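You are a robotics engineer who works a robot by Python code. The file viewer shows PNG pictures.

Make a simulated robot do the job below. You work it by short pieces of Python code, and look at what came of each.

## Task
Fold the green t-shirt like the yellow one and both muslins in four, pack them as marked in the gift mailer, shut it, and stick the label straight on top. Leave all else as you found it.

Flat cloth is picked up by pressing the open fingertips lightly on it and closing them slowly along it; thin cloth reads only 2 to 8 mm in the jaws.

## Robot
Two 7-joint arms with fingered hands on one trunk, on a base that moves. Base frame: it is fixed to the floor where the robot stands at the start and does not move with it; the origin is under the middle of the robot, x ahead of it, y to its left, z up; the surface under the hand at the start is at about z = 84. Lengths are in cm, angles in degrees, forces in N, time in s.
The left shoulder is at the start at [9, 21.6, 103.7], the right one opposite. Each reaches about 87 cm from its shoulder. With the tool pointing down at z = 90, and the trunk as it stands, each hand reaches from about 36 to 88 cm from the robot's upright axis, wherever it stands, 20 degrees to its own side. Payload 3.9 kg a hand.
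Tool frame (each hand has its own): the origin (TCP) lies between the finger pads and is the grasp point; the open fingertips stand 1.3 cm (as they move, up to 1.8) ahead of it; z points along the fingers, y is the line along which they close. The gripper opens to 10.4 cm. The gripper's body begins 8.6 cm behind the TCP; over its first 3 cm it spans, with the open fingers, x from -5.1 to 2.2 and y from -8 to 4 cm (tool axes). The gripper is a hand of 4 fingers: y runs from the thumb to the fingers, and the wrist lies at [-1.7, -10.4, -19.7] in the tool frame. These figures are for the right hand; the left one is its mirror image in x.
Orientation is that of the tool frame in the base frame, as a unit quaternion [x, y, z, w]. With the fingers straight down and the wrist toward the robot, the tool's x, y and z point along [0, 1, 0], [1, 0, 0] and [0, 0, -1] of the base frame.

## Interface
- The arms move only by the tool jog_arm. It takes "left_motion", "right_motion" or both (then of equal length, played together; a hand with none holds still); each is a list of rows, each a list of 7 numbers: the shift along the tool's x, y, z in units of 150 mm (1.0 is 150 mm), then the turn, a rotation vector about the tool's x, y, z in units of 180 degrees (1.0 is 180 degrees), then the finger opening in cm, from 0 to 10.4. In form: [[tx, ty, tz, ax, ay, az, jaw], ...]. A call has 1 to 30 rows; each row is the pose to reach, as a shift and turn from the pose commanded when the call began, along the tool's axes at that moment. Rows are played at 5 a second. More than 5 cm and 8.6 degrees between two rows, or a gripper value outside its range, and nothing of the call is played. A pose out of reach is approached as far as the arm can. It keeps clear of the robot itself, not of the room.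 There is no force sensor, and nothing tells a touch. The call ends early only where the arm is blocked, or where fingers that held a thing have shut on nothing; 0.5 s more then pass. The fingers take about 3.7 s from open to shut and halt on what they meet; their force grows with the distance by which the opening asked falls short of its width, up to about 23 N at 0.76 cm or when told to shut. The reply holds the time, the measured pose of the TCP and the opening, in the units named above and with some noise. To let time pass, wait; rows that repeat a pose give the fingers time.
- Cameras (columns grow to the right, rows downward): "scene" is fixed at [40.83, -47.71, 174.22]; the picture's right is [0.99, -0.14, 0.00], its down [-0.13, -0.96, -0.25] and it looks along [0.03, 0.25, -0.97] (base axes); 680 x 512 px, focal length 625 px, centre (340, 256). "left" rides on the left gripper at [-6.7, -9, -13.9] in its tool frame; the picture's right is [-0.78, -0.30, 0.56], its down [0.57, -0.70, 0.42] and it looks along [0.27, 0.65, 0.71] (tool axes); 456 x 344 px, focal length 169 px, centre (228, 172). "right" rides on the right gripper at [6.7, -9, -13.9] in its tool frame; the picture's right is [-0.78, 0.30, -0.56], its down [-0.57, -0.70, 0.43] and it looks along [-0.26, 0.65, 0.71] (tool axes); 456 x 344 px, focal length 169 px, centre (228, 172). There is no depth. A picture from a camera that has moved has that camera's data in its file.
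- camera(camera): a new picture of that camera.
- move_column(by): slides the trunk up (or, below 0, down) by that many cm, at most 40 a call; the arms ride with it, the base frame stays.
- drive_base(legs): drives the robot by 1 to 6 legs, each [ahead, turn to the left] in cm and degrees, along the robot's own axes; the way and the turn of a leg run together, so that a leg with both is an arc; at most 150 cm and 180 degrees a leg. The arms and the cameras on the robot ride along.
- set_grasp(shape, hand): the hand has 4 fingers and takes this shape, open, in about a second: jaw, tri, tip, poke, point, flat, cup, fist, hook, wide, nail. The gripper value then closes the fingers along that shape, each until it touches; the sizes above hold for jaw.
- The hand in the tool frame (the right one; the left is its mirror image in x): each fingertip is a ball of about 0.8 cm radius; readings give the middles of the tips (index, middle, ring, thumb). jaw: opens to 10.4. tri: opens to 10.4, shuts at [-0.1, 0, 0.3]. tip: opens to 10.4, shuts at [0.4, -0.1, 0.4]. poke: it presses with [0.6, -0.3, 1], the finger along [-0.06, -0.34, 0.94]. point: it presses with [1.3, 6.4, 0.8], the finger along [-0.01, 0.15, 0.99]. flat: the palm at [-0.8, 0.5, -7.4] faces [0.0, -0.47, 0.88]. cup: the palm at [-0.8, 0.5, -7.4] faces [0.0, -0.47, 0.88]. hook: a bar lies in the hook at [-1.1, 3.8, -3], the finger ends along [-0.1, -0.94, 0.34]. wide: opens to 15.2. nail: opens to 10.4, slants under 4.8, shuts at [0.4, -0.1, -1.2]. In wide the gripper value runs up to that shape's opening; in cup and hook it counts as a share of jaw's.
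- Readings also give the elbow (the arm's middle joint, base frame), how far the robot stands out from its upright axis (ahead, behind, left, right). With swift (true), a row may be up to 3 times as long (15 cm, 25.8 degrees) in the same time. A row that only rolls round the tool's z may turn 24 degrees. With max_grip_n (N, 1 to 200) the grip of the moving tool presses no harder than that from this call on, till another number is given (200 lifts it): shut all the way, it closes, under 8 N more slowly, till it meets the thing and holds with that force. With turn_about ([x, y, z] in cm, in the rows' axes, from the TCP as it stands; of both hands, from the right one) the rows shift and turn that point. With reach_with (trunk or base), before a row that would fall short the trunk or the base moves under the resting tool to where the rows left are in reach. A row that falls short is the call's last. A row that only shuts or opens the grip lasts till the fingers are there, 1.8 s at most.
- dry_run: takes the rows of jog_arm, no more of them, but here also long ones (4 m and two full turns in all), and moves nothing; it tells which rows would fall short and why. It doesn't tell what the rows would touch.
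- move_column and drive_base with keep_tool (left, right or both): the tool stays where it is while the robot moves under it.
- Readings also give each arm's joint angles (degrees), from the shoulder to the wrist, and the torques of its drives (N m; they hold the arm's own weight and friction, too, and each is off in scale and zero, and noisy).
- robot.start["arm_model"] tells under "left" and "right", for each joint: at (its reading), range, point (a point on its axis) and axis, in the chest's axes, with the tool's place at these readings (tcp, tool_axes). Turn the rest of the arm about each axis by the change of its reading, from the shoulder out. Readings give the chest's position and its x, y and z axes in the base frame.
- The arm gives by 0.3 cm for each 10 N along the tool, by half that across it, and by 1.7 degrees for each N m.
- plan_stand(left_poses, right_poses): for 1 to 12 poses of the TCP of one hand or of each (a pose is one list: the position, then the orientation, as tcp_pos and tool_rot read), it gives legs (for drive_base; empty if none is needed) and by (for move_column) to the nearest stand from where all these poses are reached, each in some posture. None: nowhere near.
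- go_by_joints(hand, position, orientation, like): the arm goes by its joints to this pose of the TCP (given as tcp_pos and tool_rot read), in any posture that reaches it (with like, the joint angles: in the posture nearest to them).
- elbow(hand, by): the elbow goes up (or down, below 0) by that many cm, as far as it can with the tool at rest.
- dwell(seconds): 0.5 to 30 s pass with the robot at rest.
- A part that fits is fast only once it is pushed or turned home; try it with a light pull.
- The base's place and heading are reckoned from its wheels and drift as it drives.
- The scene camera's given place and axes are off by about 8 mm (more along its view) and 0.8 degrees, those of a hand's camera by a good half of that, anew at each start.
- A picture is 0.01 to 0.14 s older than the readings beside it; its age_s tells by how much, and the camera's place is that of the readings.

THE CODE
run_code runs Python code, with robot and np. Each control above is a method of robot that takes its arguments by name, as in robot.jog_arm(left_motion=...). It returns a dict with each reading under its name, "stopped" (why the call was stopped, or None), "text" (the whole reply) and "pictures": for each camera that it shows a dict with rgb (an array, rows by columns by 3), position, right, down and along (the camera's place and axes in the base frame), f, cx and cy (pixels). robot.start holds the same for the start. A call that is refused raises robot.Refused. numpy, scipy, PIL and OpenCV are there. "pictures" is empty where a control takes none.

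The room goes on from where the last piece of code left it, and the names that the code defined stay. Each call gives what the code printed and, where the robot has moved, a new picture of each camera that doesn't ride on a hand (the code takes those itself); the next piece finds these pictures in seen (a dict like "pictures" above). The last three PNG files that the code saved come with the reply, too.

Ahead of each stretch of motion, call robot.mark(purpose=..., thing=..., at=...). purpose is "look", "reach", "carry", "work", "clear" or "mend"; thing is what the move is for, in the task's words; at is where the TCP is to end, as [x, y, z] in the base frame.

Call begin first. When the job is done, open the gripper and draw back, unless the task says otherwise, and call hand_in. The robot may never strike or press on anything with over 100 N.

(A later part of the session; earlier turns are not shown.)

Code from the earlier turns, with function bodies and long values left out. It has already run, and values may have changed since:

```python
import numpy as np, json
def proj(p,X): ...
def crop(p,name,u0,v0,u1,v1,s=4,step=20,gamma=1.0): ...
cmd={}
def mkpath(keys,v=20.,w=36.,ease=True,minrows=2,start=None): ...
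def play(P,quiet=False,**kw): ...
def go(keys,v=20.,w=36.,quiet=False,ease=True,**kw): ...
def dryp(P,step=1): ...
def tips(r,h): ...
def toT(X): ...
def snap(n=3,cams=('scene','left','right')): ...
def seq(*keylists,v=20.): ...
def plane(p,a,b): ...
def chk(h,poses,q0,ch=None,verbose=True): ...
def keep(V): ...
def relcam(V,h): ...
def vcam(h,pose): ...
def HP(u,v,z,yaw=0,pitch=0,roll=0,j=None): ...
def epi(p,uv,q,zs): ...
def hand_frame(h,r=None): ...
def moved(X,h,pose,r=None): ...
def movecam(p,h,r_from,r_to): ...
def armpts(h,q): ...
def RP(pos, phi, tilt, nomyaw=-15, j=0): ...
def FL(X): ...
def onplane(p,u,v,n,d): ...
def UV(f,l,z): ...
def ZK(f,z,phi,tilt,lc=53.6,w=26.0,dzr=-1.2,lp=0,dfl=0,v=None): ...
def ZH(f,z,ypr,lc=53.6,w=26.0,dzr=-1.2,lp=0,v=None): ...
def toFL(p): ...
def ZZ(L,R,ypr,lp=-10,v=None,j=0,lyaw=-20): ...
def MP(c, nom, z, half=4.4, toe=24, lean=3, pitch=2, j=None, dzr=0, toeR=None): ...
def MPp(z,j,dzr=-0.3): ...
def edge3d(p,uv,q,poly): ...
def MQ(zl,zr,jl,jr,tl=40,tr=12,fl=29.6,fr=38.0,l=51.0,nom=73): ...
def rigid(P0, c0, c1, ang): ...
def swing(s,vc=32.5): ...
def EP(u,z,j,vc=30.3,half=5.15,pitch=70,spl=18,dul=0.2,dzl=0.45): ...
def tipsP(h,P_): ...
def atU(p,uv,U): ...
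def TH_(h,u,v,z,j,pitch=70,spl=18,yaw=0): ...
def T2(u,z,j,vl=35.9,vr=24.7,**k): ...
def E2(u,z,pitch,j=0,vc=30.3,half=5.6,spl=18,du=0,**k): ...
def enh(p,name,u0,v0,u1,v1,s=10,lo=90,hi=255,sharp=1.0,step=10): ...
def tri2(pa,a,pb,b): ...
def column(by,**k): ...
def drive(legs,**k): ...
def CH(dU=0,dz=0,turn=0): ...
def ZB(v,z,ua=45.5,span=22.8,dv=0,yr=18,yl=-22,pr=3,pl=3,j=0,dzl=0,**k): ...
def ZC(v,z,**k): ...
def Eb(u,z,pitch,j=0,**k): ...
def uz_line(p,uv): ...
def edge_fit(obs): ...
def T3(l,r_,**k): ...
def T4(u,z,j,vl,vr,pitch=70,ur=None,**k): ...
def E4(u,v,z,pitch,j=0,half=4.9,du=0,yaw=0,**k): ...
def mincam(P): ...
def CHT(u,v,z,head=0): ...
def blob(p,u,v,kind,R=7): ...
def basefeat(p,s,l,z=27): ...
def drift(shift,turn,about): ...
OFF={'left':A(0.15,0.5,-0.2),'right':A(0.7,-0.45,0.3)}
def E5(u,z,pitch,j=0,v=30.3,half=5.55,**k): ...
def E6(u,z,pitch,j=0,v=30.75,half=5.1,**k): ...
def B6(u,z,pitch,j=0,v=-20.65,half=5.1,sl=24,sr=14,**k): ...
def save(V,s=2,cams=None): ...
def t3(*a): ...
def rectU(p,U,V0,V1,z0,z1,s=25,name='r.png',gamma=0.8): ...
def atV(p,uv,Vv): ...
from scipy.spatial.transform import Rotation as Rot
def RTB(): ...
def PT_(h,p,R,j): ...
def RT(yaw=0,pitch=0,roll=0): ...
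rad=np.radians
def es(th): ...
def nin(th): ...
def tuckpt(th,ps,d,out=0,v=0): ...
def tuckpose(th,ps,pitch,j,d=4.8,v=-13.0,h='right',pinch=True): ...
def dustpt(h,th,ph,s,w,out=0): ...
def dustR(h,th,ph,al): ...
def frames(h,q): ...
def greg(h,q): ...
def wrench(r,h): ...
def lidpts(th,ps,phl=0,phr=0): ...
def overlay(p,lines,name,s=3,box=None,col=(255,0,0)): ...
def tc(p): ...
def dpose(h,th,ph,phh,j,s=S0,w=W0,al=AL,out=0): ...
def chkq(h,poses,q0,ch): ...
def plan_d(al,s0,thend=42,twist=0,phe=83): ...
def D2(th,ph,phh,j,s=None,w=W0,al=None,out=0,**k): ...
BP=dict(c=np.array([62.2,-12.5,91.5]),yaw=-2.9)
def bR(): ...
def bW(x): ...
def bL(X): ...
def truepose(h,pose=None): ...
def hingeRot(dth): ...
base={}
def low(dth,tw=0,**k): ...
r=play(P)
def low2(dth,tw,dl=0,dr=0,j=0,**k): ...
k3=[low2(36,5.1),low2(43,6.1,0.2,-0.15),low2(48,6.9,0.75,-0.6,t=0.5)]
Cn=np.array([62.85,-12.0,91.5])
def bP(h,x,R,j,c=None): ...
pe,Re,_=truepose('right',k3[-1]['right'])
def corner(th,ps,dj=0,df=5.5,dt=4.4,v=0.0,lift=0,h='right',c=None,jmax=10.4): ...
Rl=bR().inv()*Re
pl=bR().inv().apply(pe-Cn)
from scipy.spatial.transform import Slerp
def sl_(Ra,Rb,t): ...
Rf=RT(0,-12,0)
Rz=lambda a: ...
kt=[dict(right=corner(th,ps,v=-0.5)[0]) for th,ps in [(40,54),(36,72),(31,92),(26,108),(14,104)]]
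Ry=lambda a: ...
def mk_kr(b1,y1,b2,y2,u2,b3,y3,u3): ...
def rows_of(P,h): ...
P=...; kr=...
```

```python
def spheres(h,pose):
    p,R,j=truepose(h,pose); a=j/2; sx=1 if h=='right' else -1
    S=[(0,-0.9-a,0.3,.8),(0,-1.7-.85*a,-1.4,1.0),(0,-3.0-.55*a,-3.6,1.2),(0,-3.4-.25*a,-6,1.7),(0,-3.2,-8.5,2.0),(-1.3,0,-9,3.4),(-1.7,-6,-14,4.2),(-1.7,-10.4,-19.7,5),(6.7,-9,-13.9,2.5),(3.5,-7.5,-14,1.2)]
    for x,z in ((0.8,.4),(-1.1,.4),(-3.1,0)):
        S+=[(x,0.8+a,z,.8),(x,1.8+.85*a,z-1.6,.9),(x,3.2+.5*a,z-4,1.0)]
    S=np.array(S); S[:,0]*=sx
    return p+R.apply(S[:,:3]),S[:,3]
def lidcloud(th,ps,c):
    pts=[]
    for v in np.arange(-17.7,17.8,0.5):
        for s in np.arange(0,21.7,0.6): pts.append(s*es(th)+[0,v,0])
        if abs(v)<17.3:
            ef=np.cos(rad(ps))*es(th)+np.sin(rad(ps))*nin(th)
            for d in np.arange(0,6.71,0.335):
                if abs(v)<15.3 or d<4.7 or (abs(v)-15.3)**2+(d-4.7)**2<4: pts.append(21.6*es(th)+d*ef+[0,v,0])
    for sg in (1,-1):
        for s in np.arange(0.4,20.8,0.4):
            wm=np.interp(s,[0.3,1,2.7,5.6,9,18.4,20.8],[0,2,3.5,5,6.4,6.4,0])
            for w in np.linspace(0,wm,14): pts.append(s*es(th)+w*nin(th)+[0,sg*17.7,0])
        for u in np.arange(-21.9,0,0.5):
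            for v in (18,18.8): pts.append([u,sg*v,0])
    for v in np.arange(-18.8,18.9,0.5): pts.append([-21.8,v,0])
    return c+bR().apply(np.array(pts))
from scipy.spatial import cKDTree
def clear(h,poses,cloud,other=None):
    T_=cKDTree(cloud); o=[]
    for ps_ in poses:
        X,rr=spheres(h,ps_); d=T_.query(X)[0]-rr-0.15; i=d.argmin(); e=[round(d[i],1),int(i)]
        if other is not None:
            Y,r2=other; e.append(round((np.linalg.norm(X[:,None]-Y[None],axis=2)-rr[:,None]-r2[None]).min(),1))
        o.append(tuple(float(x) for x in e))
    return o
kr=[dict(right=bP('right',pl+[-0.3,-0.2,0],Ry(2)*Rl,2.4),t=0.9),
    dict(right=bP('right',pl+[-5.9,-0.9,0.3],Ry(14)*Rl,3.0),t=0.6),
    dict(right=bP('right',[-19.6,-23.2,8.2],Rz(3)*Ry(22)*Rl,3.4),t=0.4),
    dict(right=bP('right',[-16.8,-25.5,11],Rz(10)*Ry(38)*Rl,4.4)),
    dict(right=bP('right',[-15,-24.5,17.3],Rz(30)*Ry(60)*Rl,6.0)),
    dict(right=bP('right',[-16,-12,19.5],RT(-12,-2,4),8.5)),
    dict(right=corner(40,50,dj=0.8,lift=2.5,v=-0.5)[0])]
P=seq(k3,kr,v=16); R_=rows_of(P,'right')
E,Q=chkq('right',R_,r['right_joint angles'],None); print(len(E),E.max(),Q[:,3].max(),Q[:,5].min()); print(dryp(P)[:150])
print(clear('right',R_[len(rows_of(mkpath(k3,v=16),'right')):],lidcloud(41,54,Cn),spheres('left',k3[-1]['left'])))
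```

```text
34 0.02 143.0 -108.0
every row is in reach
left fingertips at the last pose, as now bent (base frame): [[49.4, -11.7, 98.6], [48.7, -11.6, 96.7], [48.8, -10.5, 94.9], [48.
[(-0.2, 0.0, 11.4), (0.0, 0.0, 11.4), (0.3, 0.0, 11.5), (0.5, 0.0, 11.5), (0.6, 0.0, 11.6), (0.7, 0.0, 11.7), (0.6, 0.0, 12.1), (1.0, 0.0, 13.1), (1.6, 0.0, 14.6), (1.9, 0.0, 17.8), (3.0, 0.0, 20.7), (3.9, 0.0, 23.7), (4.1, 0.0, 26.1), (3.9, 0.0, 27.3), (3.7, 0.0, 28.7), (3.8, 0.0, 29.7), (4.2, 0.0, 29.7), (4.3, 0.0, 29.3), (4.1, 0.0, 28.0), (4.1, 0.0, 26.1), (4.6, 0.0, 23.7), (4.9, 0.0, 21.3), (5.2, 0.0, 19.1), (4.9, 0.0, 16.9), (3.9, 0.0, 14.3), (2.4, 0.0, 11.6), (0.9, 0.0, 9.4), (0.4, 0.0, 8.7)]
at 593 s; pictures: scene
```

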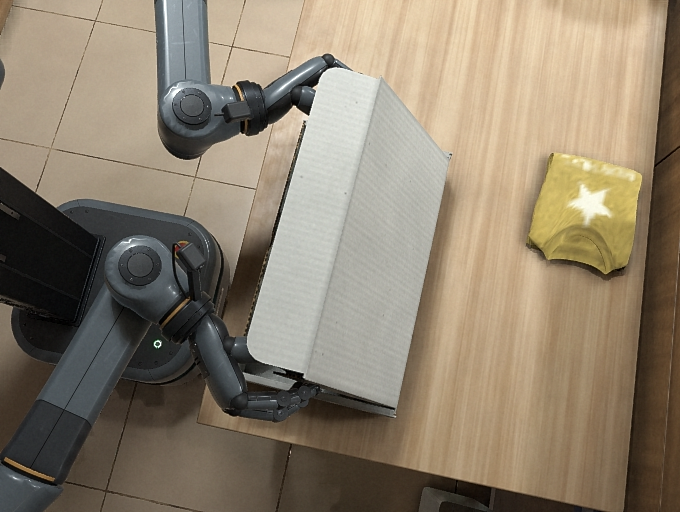

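```python
kr[0]=dict(right=bP('right',pl+[-0.2,0.1,0],Ry(2)*Rl,2.4),t=0.9)
kr[1]=dict(right=bP('right',pl+[-6.1,-0.4,0.3],Ry(14)*Rl,3.0),t=0.6)
kr[-1]=dict(right=corner(40,50,dj=0.9,lift=2.5,v=-0.5,c=Cn+[-0.3,0,1.0])[0])
robot.mark(purpose='work',thing="gift mailer's lid",at=[float(x) for x in np.round(k3[-1]['right'][0],1)])
r=go(k3,v=8)
for h in cmd: print(h,wrench(r,h)[0])
V0=snap(2)
ok=max(np.linalg.norm(wrench(r,h)[0]) for h in cmd)<20
if ok:
    robot.mark(purpose='reach',thing="gift mailer's tuck flap",at=[float(x) for x in np.round(kr[-1]['right'][0],1)])
    r=go(kr,v=16,w=40)
    for h in cmd: print(h,wrench(r,h)[0])
V=snap(3); keep(V); sc=V['scene']; save(V)
```

```text
left tcp [48.74  5.71 97.92] err [-0.14  0.35  0.18] rot [-0.9  0.  -0.9] gap 0.07 elbow [ 2. 22. 95.] q [-1.9, 27.9, -41.6, 109.1, -70.1, -72.3, 172.7]
right tcp [ 47.17 -29.    98.65] err [-0.09 -0.21  0.34] rot [-0.6  0.5  0.7] gap 0.0 elbow [  6. -49.  96.] q [4.3, 34.4, -51.0, 110.9, -67.3, -84.0, 172.7]
t 594.7 stopped None chest [ -5.72 -12.36 121.23]
left [ 1.1  3.4 -0.5]
right [-0.2 -1.7  6.6]
right tcp [ 46.01 -11.32 105.91] err [ 0.   -0.08 -0.05] rot [-0.3 -0.1  0.1] gap 10.01 elbow [ 30. -46. 118.] q [69.7, 41.3, -60.1, 121.1, 51.6, -100.6, 87.7]
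t 601.1 stopped None chest [ -5.65 -12.44 121.24]
left [1.6 0.  0.8]
right [ 0.7  0.8 -0.1]
at 601 s; pictures: scene, scene.png, left.png, right.png
```

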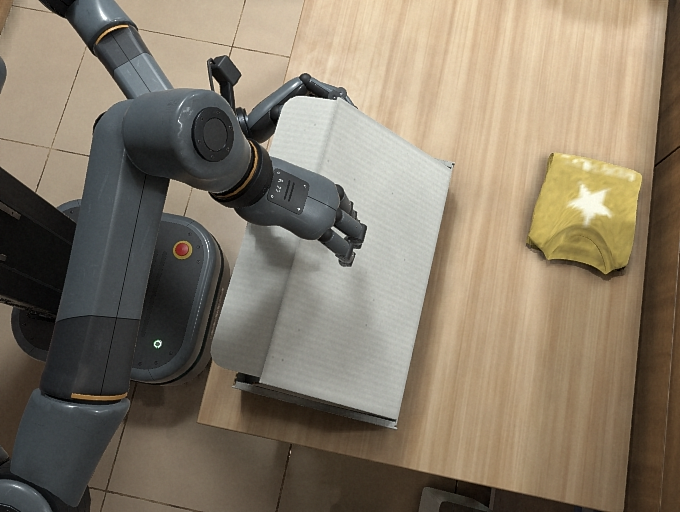

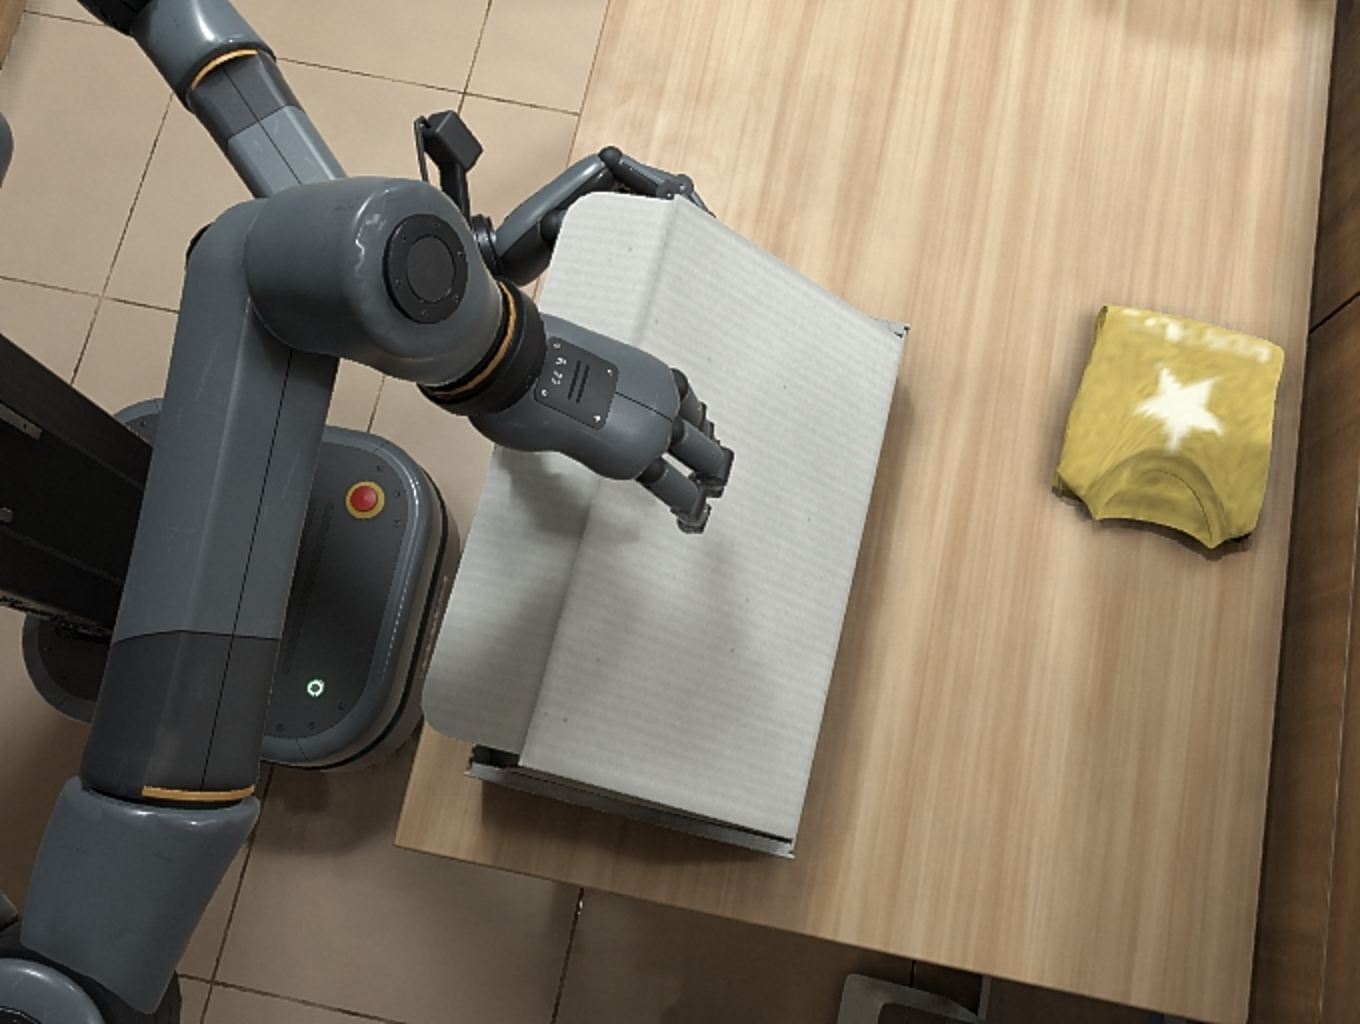

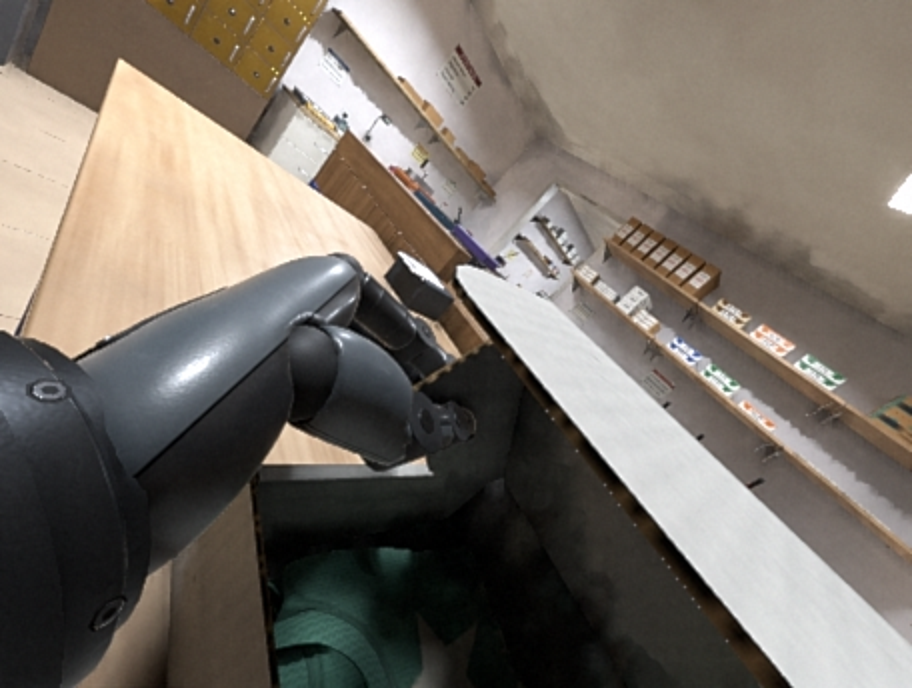

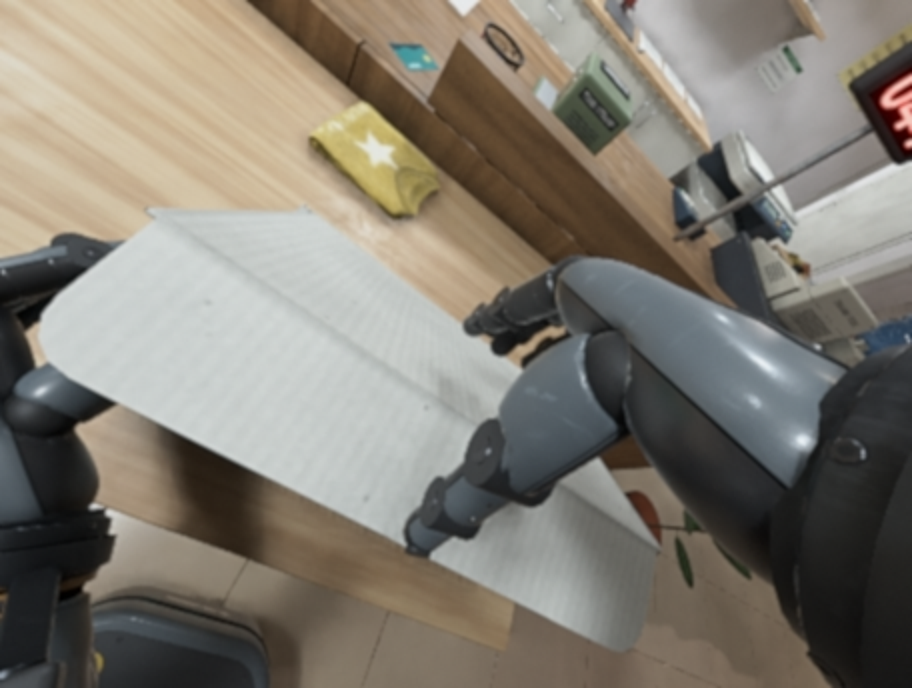

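```python
def blines(th,ps,c=None):
    c=BP['c'] if c is None else c
    W=lambda x: c+bR().apply(x)
    ef=np.cos(rad(ps))*es(th)+np.sin(rad(ps))*nin(th); C=21.6*es(th)
    L=[[W([0,17.85,0]),W(C+[0,17.85,0]),W(C+[0,-17.85,0]),W([0,-17.85,0])]]
    L.append([W(C+d*ef+[0,v,0]) for d,v in [(0,17.3),(4.7,17.3),(6.1,16.7),(6.7,15.3),(6.7,-15.3),(6.1,-16.7),(4.7,-17.3),(0,-17.3)]])
    L.append([W([u,v,-0.1]) for u,v in [(0.15,18.92),(-21.9,18.92),(-21.9,-18.92),(0.15,-18.92),(0.15,18.92)]])
    return L
crop(sc,'a.png',200,340,410,440,s=6,step=10)
crop(sc,'b.png',270,80,470,180,s=6,step=10)
```

```text
at 601 s; pictures: a.png, b.png
```

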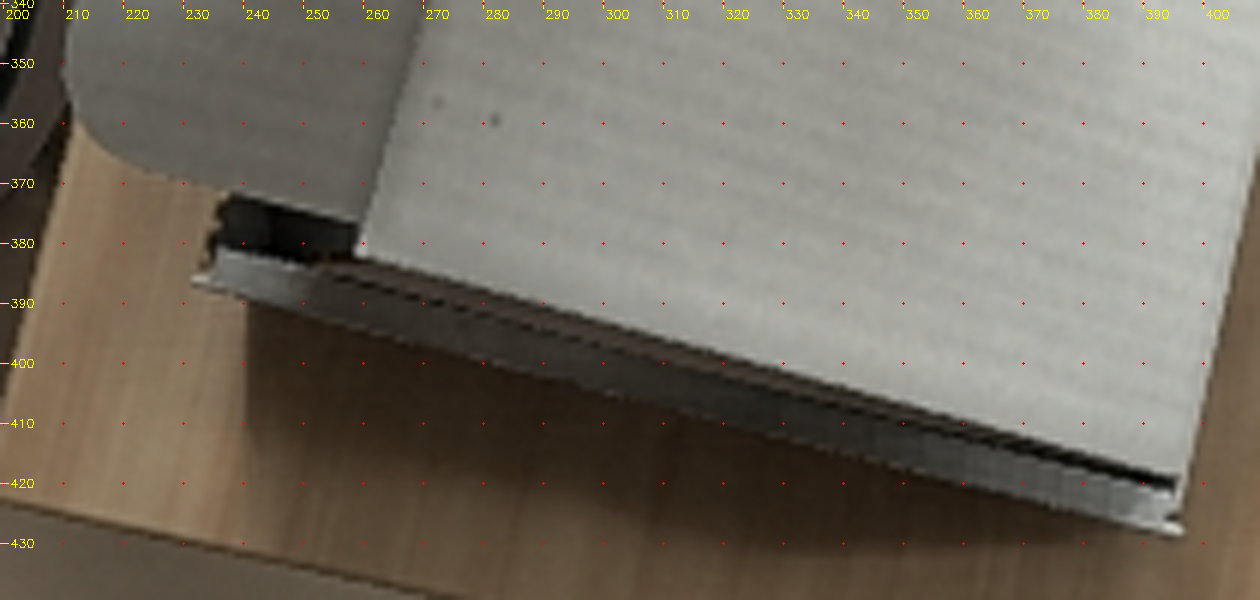

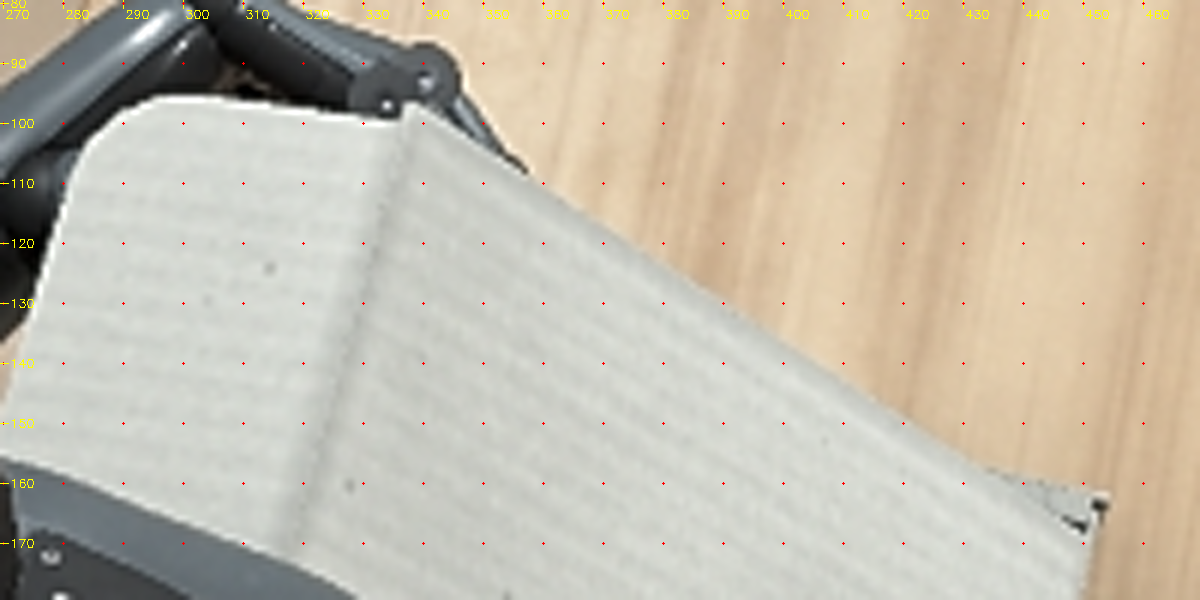

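```python
from scipy.optimize import least_squares
def fitbox(sc,obs,th0=40,ps0=54):
    def model(x,n):
        c=np.array([x[0],x[1],91.5]); R=Rz(x[2]); th,ps=x[3],x[4]
        ef=np.cos(rad(ps))*es(th)+np.sin(rad(ps))*nin(th); C=21.6*es(th)-0.15*nin(th)
        L={'BR':[0.17,-18.92,-.1],'BL':[0.17,18.92,-.1],'FR':[-21.9,-18.92,-.1],'FL':[-21.9,18.92,-.1],'CR':C+[0,-17.75,0],'CL':C+[0,17.75,0],'ER':C+6.7*ef+[0,-15.3,0],'EL':C+6.7*ef+[0,15.3,0]}
        return c+R.apply(L[n])
    def f(x): return np.r_[np.concatenate([np.array(proj(sc,model(x,n)))[:2]-q for n,q in obs.items()]),0.01*(x[3]-th0),0.01*(x[4]-ps0)]
    s=least_squares(f,[62.5,-13,-2,th0,ps0]); print('fit',np.round(s.x,2),'res',np.round(s.fun[:-2],1))
    return s.x
x=fitbox(sc,dict(BR=(396.8,428.5),BL=(454.5,162),FR=(231.3,386.5),CR=(258.5,382.3),CL=(337.5,96.5),ER=(209.7,349)))
BP['c']=np.array([x[0],x[1],91.5]); BP['yaw']=x[2]; Cn=BP['c'].copy()
overlay(sc,blines(x[3],54),'a.png',s=3,box=(190,60,480,450))
overlay(tc(V['right']),blines(x[3],54),'b.png',s=3)
overlay(tc(V['left']),blines(x[3],54),'c.png',s=3)
print(np.round([bL(np.array(toT(t))+OFF['right']) for t in tips(r,'right')],2))
```

```text
fit [ 63.2  -13.34  -2.71  38.41  50.84] res [-0.   0.7 -0.9  1.2  0.   0.9  0.6 -0.5 -0.7  0.4  0.8 -2. ]
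[[-11.03   1.96  14.16]
 [-10.92  -0.31  13.93]
 [-10.86  -2.71  14.28]
 [-22.57   0.84  15.32]]
at 601 s; pictures: a.png, b.png, c.png
```

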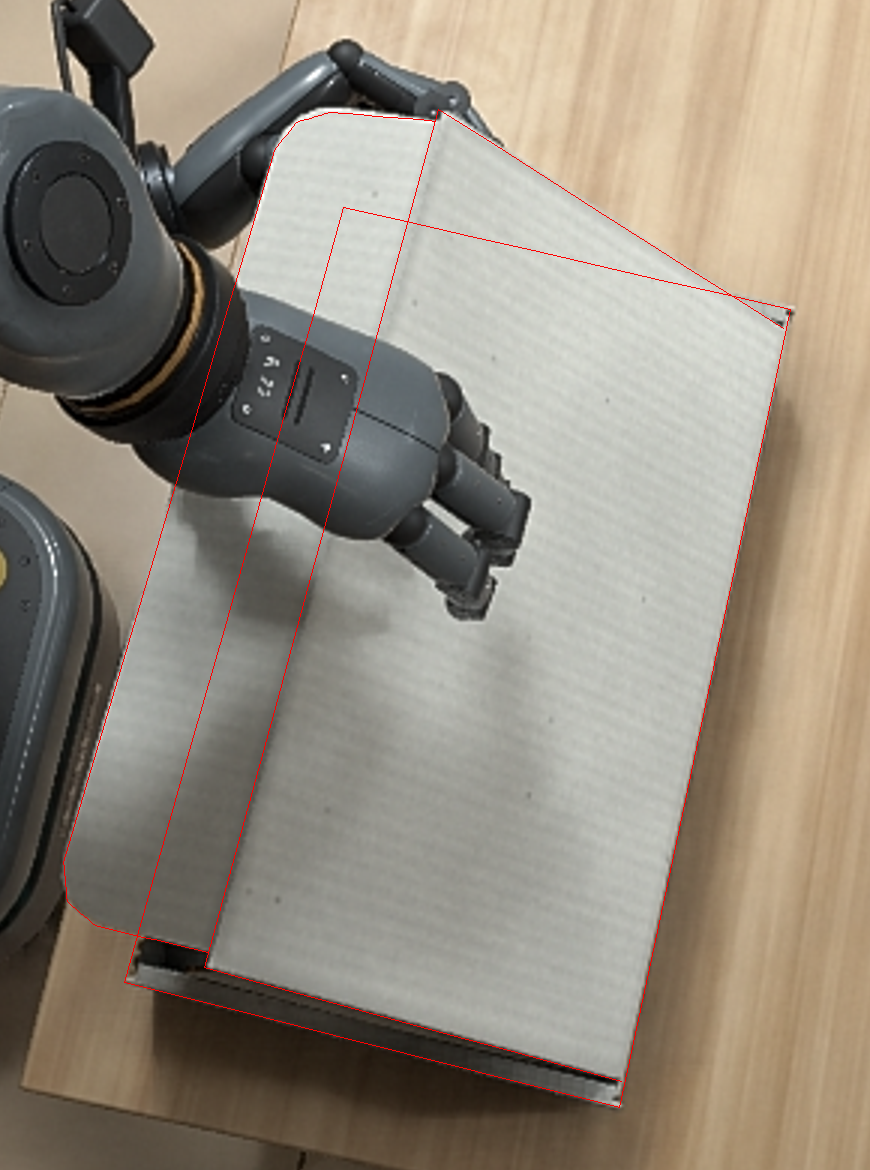

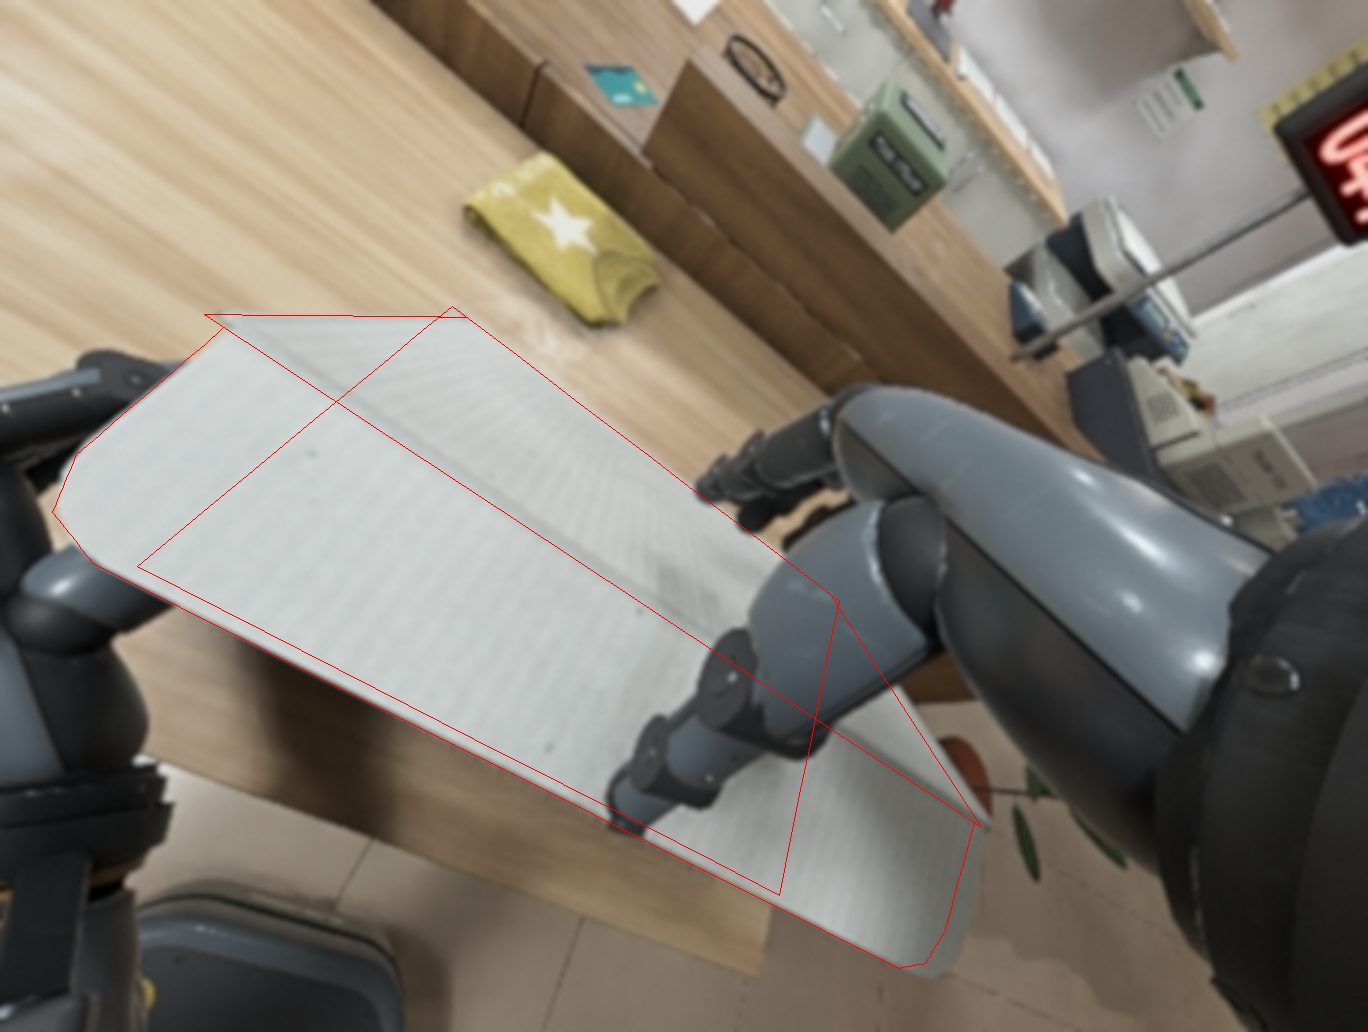

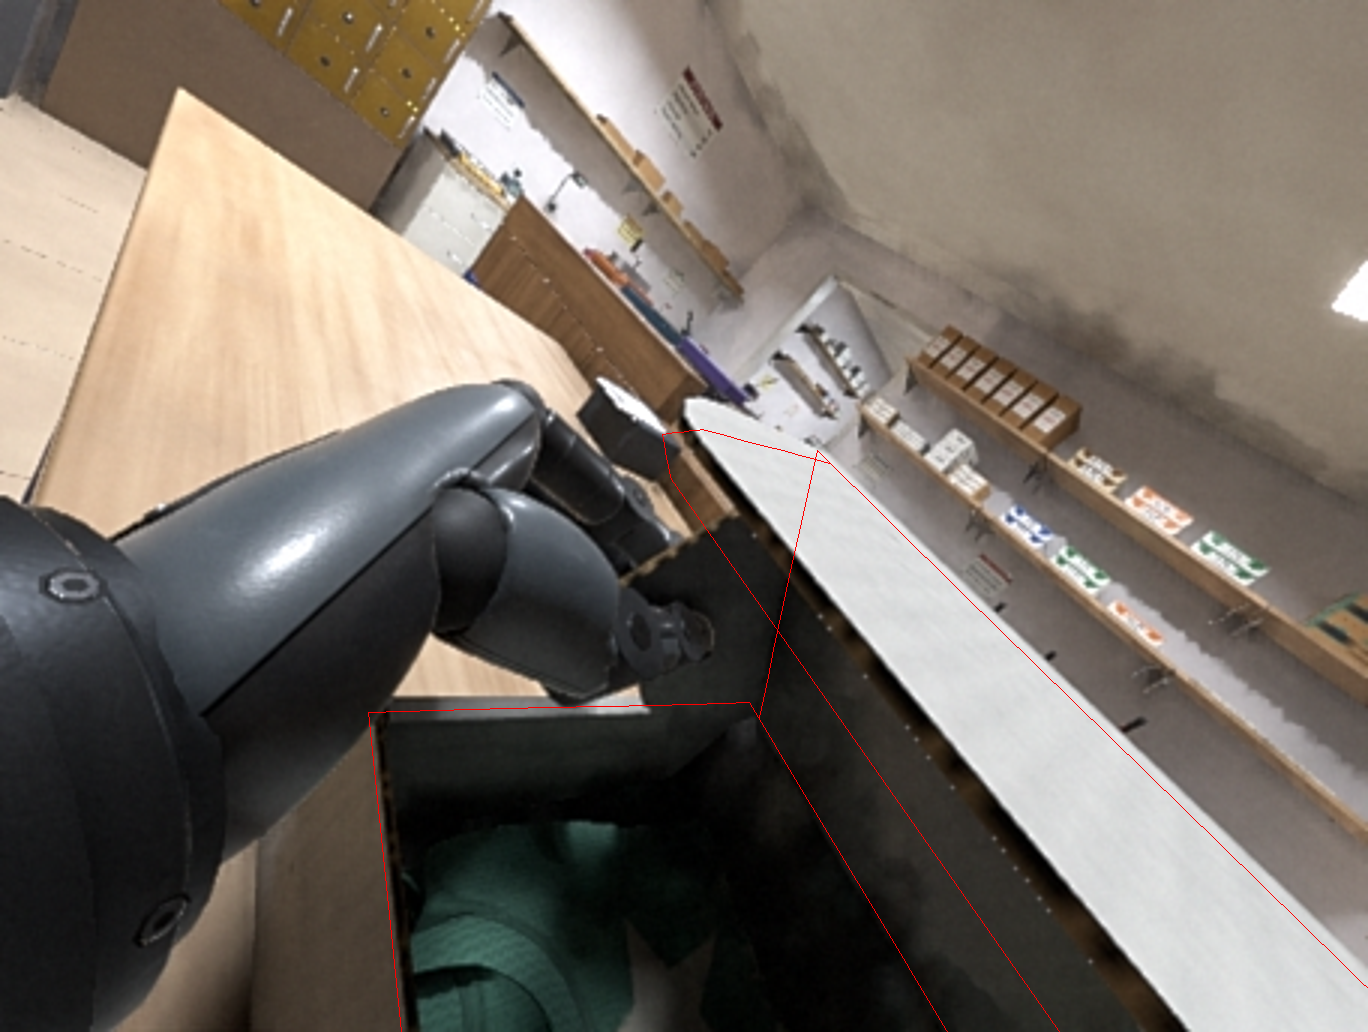

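```python
pe,Re,_=truepose('left'); Rl_=bR().inv()*Re; pl_=bL(pe); print(np.round(pl_,2))
VV=0.5
A_=[dict(right=corner(38.4,51,dj=0.5,lift=0.5,v=VV)[0]),dict(right=corner(38,54,dj=0.0,lift=0,v=VV)[0],t=0.4)]
B_=[dict(left=bP('left',pl_+[-0.2,0.15,0],Ry(2)*Rl_,2.4),t=0.9),
    dict(left=bP('left',pl_+[-5.9,0.6,0.4],Ry(14)*Rl_,3.0),t=0.6),
    dict(left=bP('left',[-19.8,23.2,7.8],Rz(-3)*Ry(22)*Rl_,3.2),t=0.4)]
C_=[dict(left=bP('left',[-16.8,26,10],Rz(-10)*Ry(38)*Rl_,3.2),right=corner(36,68,dj=-0.2,v=VV)[0],t=0.8),
    dict(left=bP('left',[-14.5,28,12.5],Rz(-30)*Ry(60)*Rl_,3.2),right=corner(32.5,84,dj=-0.3,v=VV)[0],t=0.8),
    dict(left=bP('left',[-14,28.5,13],RT(22,2,-14),3.2),right=corner(28.5,98,dj=-0.4,v=VV)[0],t=0.8),
    dict(left=bP('left',[-14,28.5,13],RT(5,5,-30),3.2),right=corner(25,108,dj=-0.4,v=VV)[0],t=0.8)]
P=seq(A_,B_,C_,v=14); print(len(rows_of(P,'left')),dryp(P)[:250])
for h in cmd:
    E,Q=chkq(h,rows_of(P,h),r[h+'_joint angles'],None); print(h,E.max(),Q[:,3].max(),Q[:,5].min(),Q[:,5].max(),Q[-1])
print(clear('left',rows_of(P,'left')[4:22],lidcloud(38.4,54,Cn),spheres('right',A_[-1]['right'])))
```

```text
[-15.07  18.5    6.04]
36 every row is in reach
left fingertips at the last pose, as now bent (base frame): [[53.4, -4.2, 104.8], [53.9, -2.7, 103.9], [55.3, -1.1, 103.3], [52.1, -3.1, 104.4]]
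right fingertips at the last pose, as now bent (base frame): [[44.5, -27.7, 99.5], 
left 0.02 141.0 -88.0 -21.0 [ 48. 106. -60. 127.  83. -21.  57.]
right 0.02 127.0 -100.0 -97.0 [ 57.  41. -81. 126.   2. -97.  99.]
[(-0.7, 0.0, 9.4), (-0.6, 0.0, 9.4), (-0.4, 0.0, 9.4), (-0.2, 0.0, 9.4), (0.0, 0.0, 9.4), (0.1, 0.0, 9.4), (0.2, 0.0, 9.5), (0.5, 0.0, 10.2), (1.1, 0.0, 11.4), (1.9, 0.0, 11.2), (1.8, 0.0, 10.4), (2.3, 0.0, 9.9), (2.7, 0.0, 9.7), (2.8, 0.0, 9.5), (3.1, 0.0, 8.9), (3.7, 2.0, 8.4), (4.3, 0.0, 8.0), (4.9, 1.0, 7.9)]
at 601 s; pictures: scene
```

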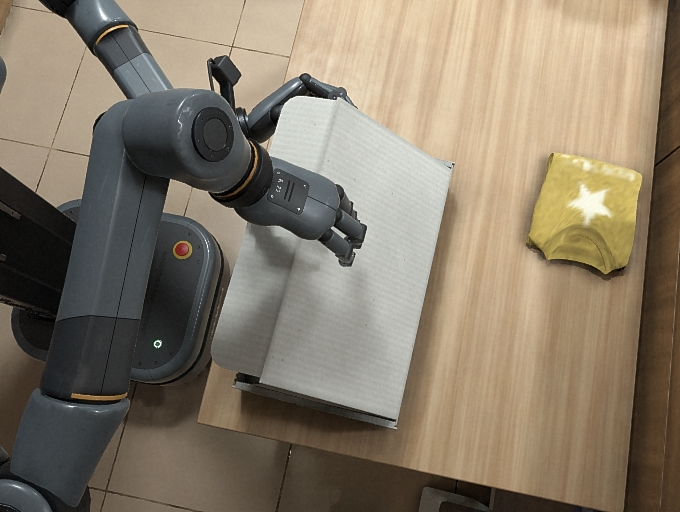

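```python
robot.mark(purpose='work',thing="gift mailer's tuck flap",at=[float(x) for x in np.round(C_[-1]['right'][0],1)])
r=play(P)
for h in cmd: print(h,wrench(r,h)[0],r[h+'_fingertips'])
V=snap(3); keep(V); sc=V['scene']; save(V)
print(np.round([bL(np.array(toT(t))+OFF['right']) for t in tips(r,'right')],2))
```

```text
left tcp [ 50.47  15.22 104.76] err [ 0.05 -0.08  0.06] rot [-0.  -0.  -0.2] gap 3.15 elbow [  8.  30. 102.] q [8.8, 45.0, 7.5, 123.2, 59.2, -75.1, 37.2]
right tcp [ 45.11 -11.58  97.75] err [ 0.01 -0.02  0.01] rot [-0.2 -0.1  0. ] gap 5.51 elbow [ 28. -47. 113.] q [61.5, 42.1, -85.1, 127.1, 4.4, -96.1, 102.7]
t 610.0 stopped None chest [ -5.68 -12.43 121.24]
left [ 1.9  0.2 -1.6] [[-0.91, 2.41, 0.37], [1.12, 2.35, 0.37], [3.18, 2.39, 0.08], [0.05, -2.51, 0.35]]
right [-1.9  0.8  2.1] [[0.95, 3.52, 0.44], [-1.09, 3.56, 0.33], [-3.32, 3.41, 0.16], [0.0, -3.6, 0.34]]
[[-14.11   1.43   7.68]
 [-14.12  -0.61   7.8 ]
 [-14.32  -2.84   7.9 ]
 [-20.74   0.48   5.07]]
at 611 s; pictures: scene, scene.png, left.png, right.png
```

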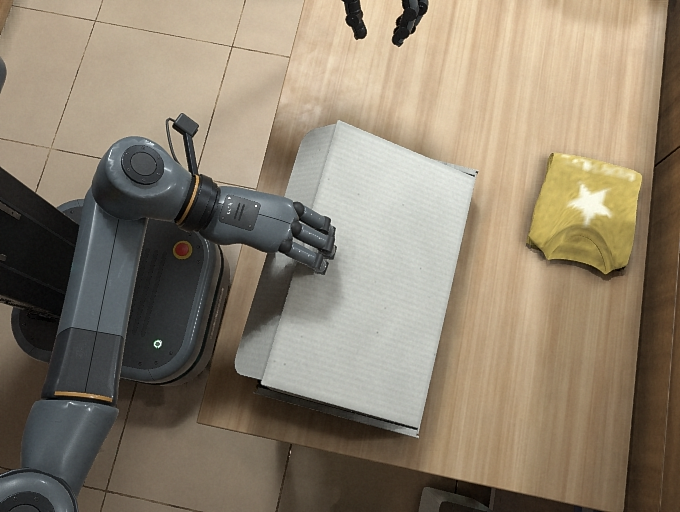

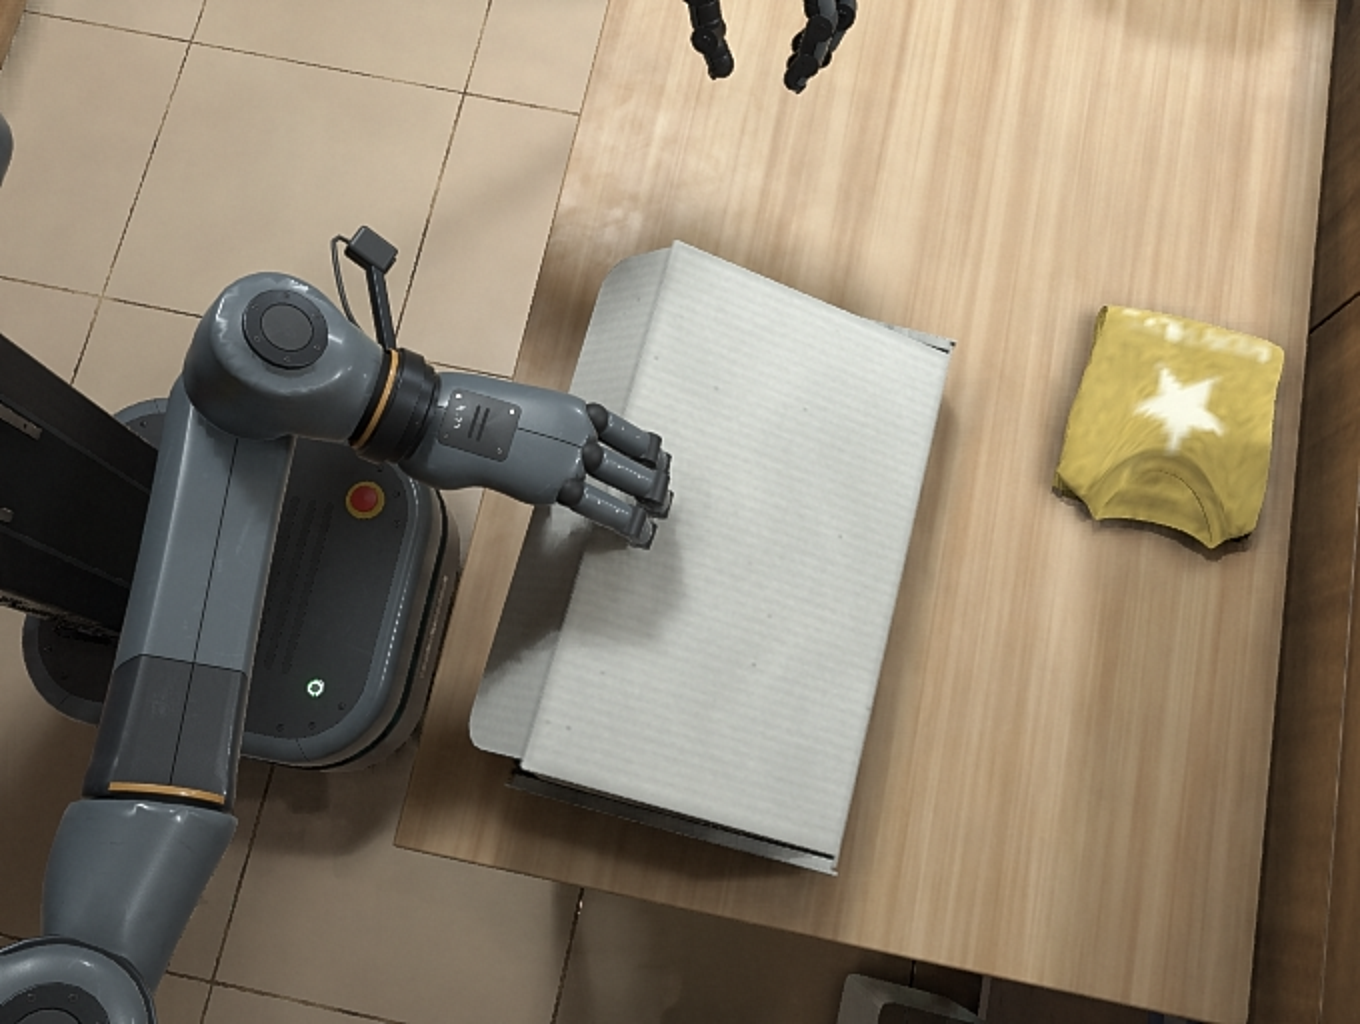

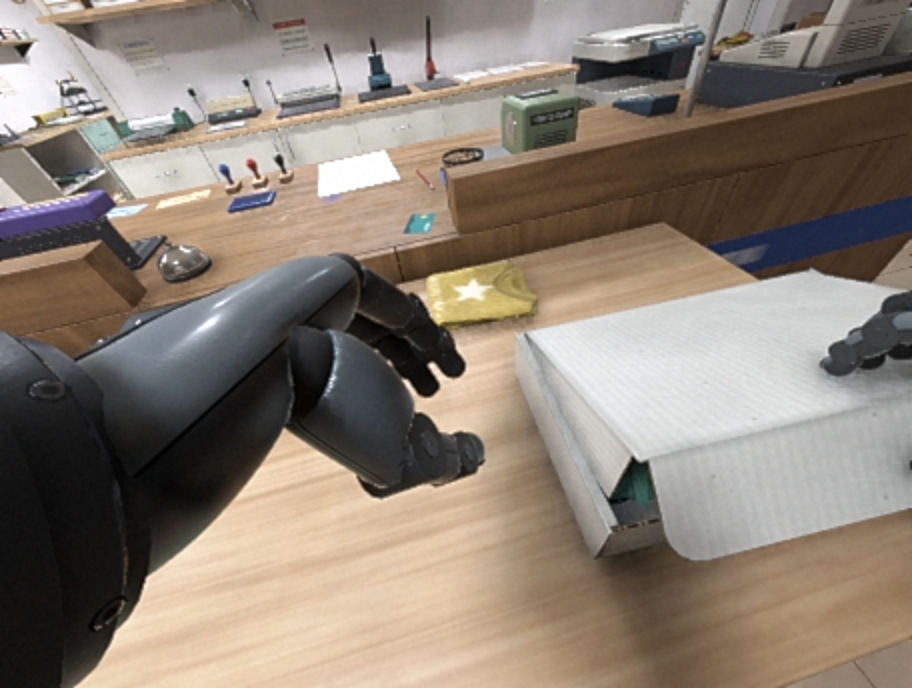

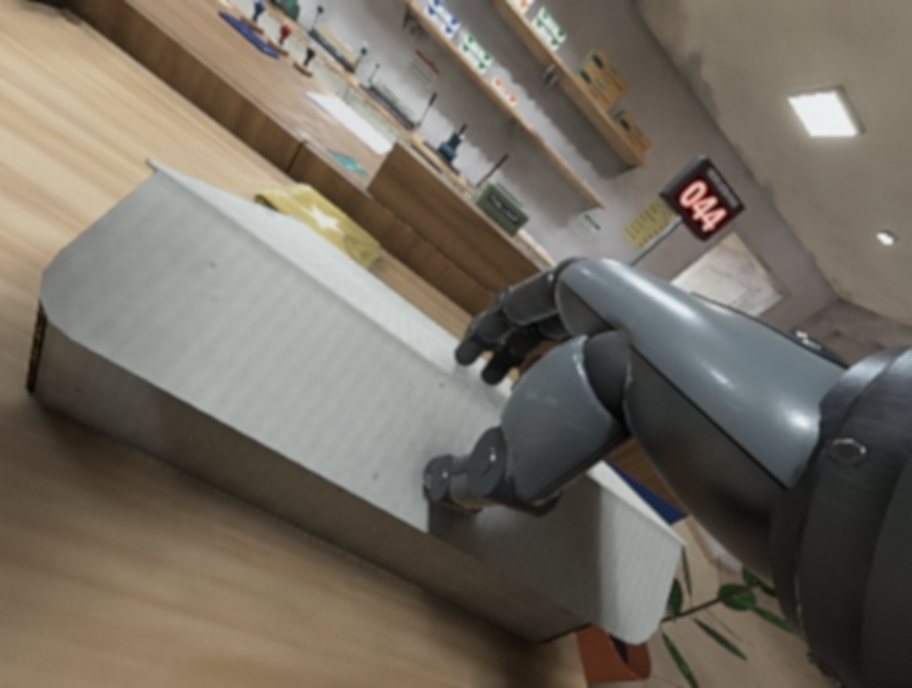

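```python
crop(sc,'a.png',225,340,435,445,s=6,step=10)
crop(sc,'b.png',285,100,490,200,s=6,step=10)
```

```text
at 611 s; pictures: a.png, b.png
```

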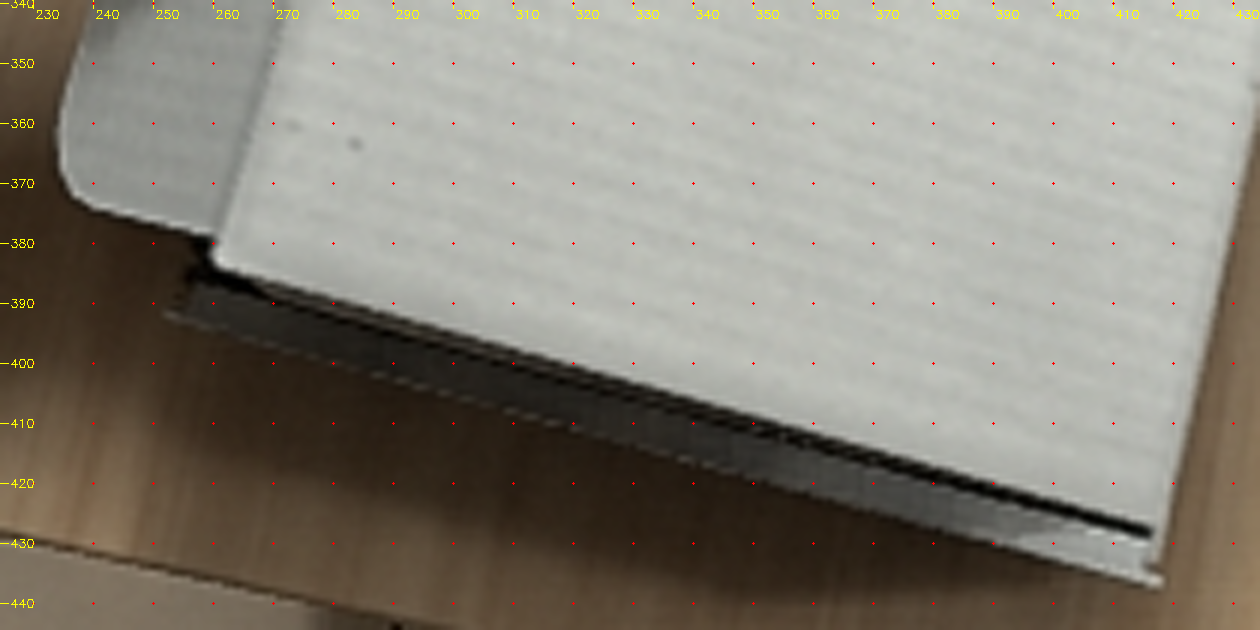

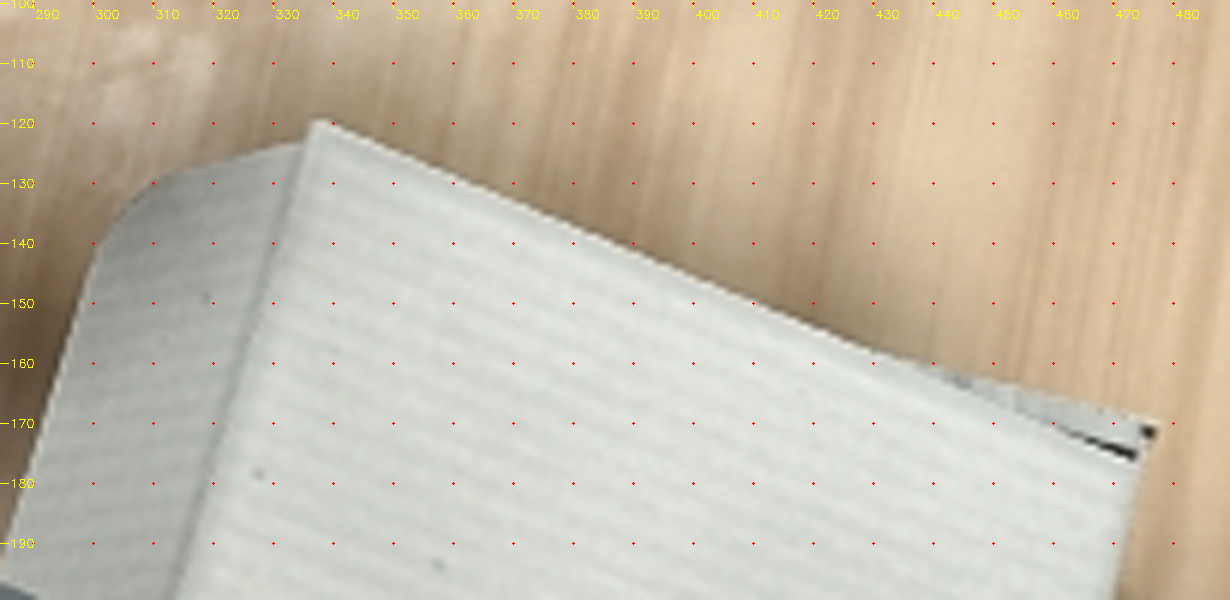

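```python
x=fitbox(sc,dict(BR=(418.3,437),BL=(477.8,170),FR=(251.5,392),CR=(259.7,383.8),CL=(337,119.3),ER=(234.5,358),EL=(300.7,141)),20,62)
BP['c']=np.array([x[0],x[1],91.5]); BP['yaw']=x[2]; Cn=BP['c'].copy()
tp=np.array([bL(np.array(toT(t))+OFF['right']) for t in tips(r,'right')]); print(np.round(tp,2))
def flapcoord(X,th,ps):
    C=21.6*es(th); ef=np.cos(rad(ps))*es(th)+np.sin(rad(ps))*nin(th); nf=np.sin(rad(ps))*es(th)-np.cos(rad(ps))*nin(th)
    return np.round([(X-C)@ef,(X-C)@nf],2)
print('thumb d,out',flapcoord(tp[3],x[3],x[4]),'fingers s,out',[np.round([t@es(x[3]),-t@nin(x[3])],2) for t in tp[:3]])
overlay(tc(V['left']),blines(x[3],x[4]),'c.png',s=5,box=(240,120,456,300))
overlay(tc(V['right']),blines(x[3],x[4]),'b.png',s=3)
```

```text
fit [ 66.31 -13.82  -3.72  20.59  65.81] res [-0.8  0.2 -1.   0.8  0.6  0.2  0.9 -0.4  0.5 -0.4  0.2 -1.2 -0.7  1.3]
[[-17.26   1.46   7.68]
 [-17.23  -0.58   7.8 ]
 [-17.4   -2.81   7.9 ]
 [-23.87   0.4    5.07]]
thumb d,out [4.36 0.81] fingers s,out [array([18.86,  1.12]), array([18.87,  1.24]), array([19.07,  1.28])]
at 611 s; pictures: c.png, b.png
```

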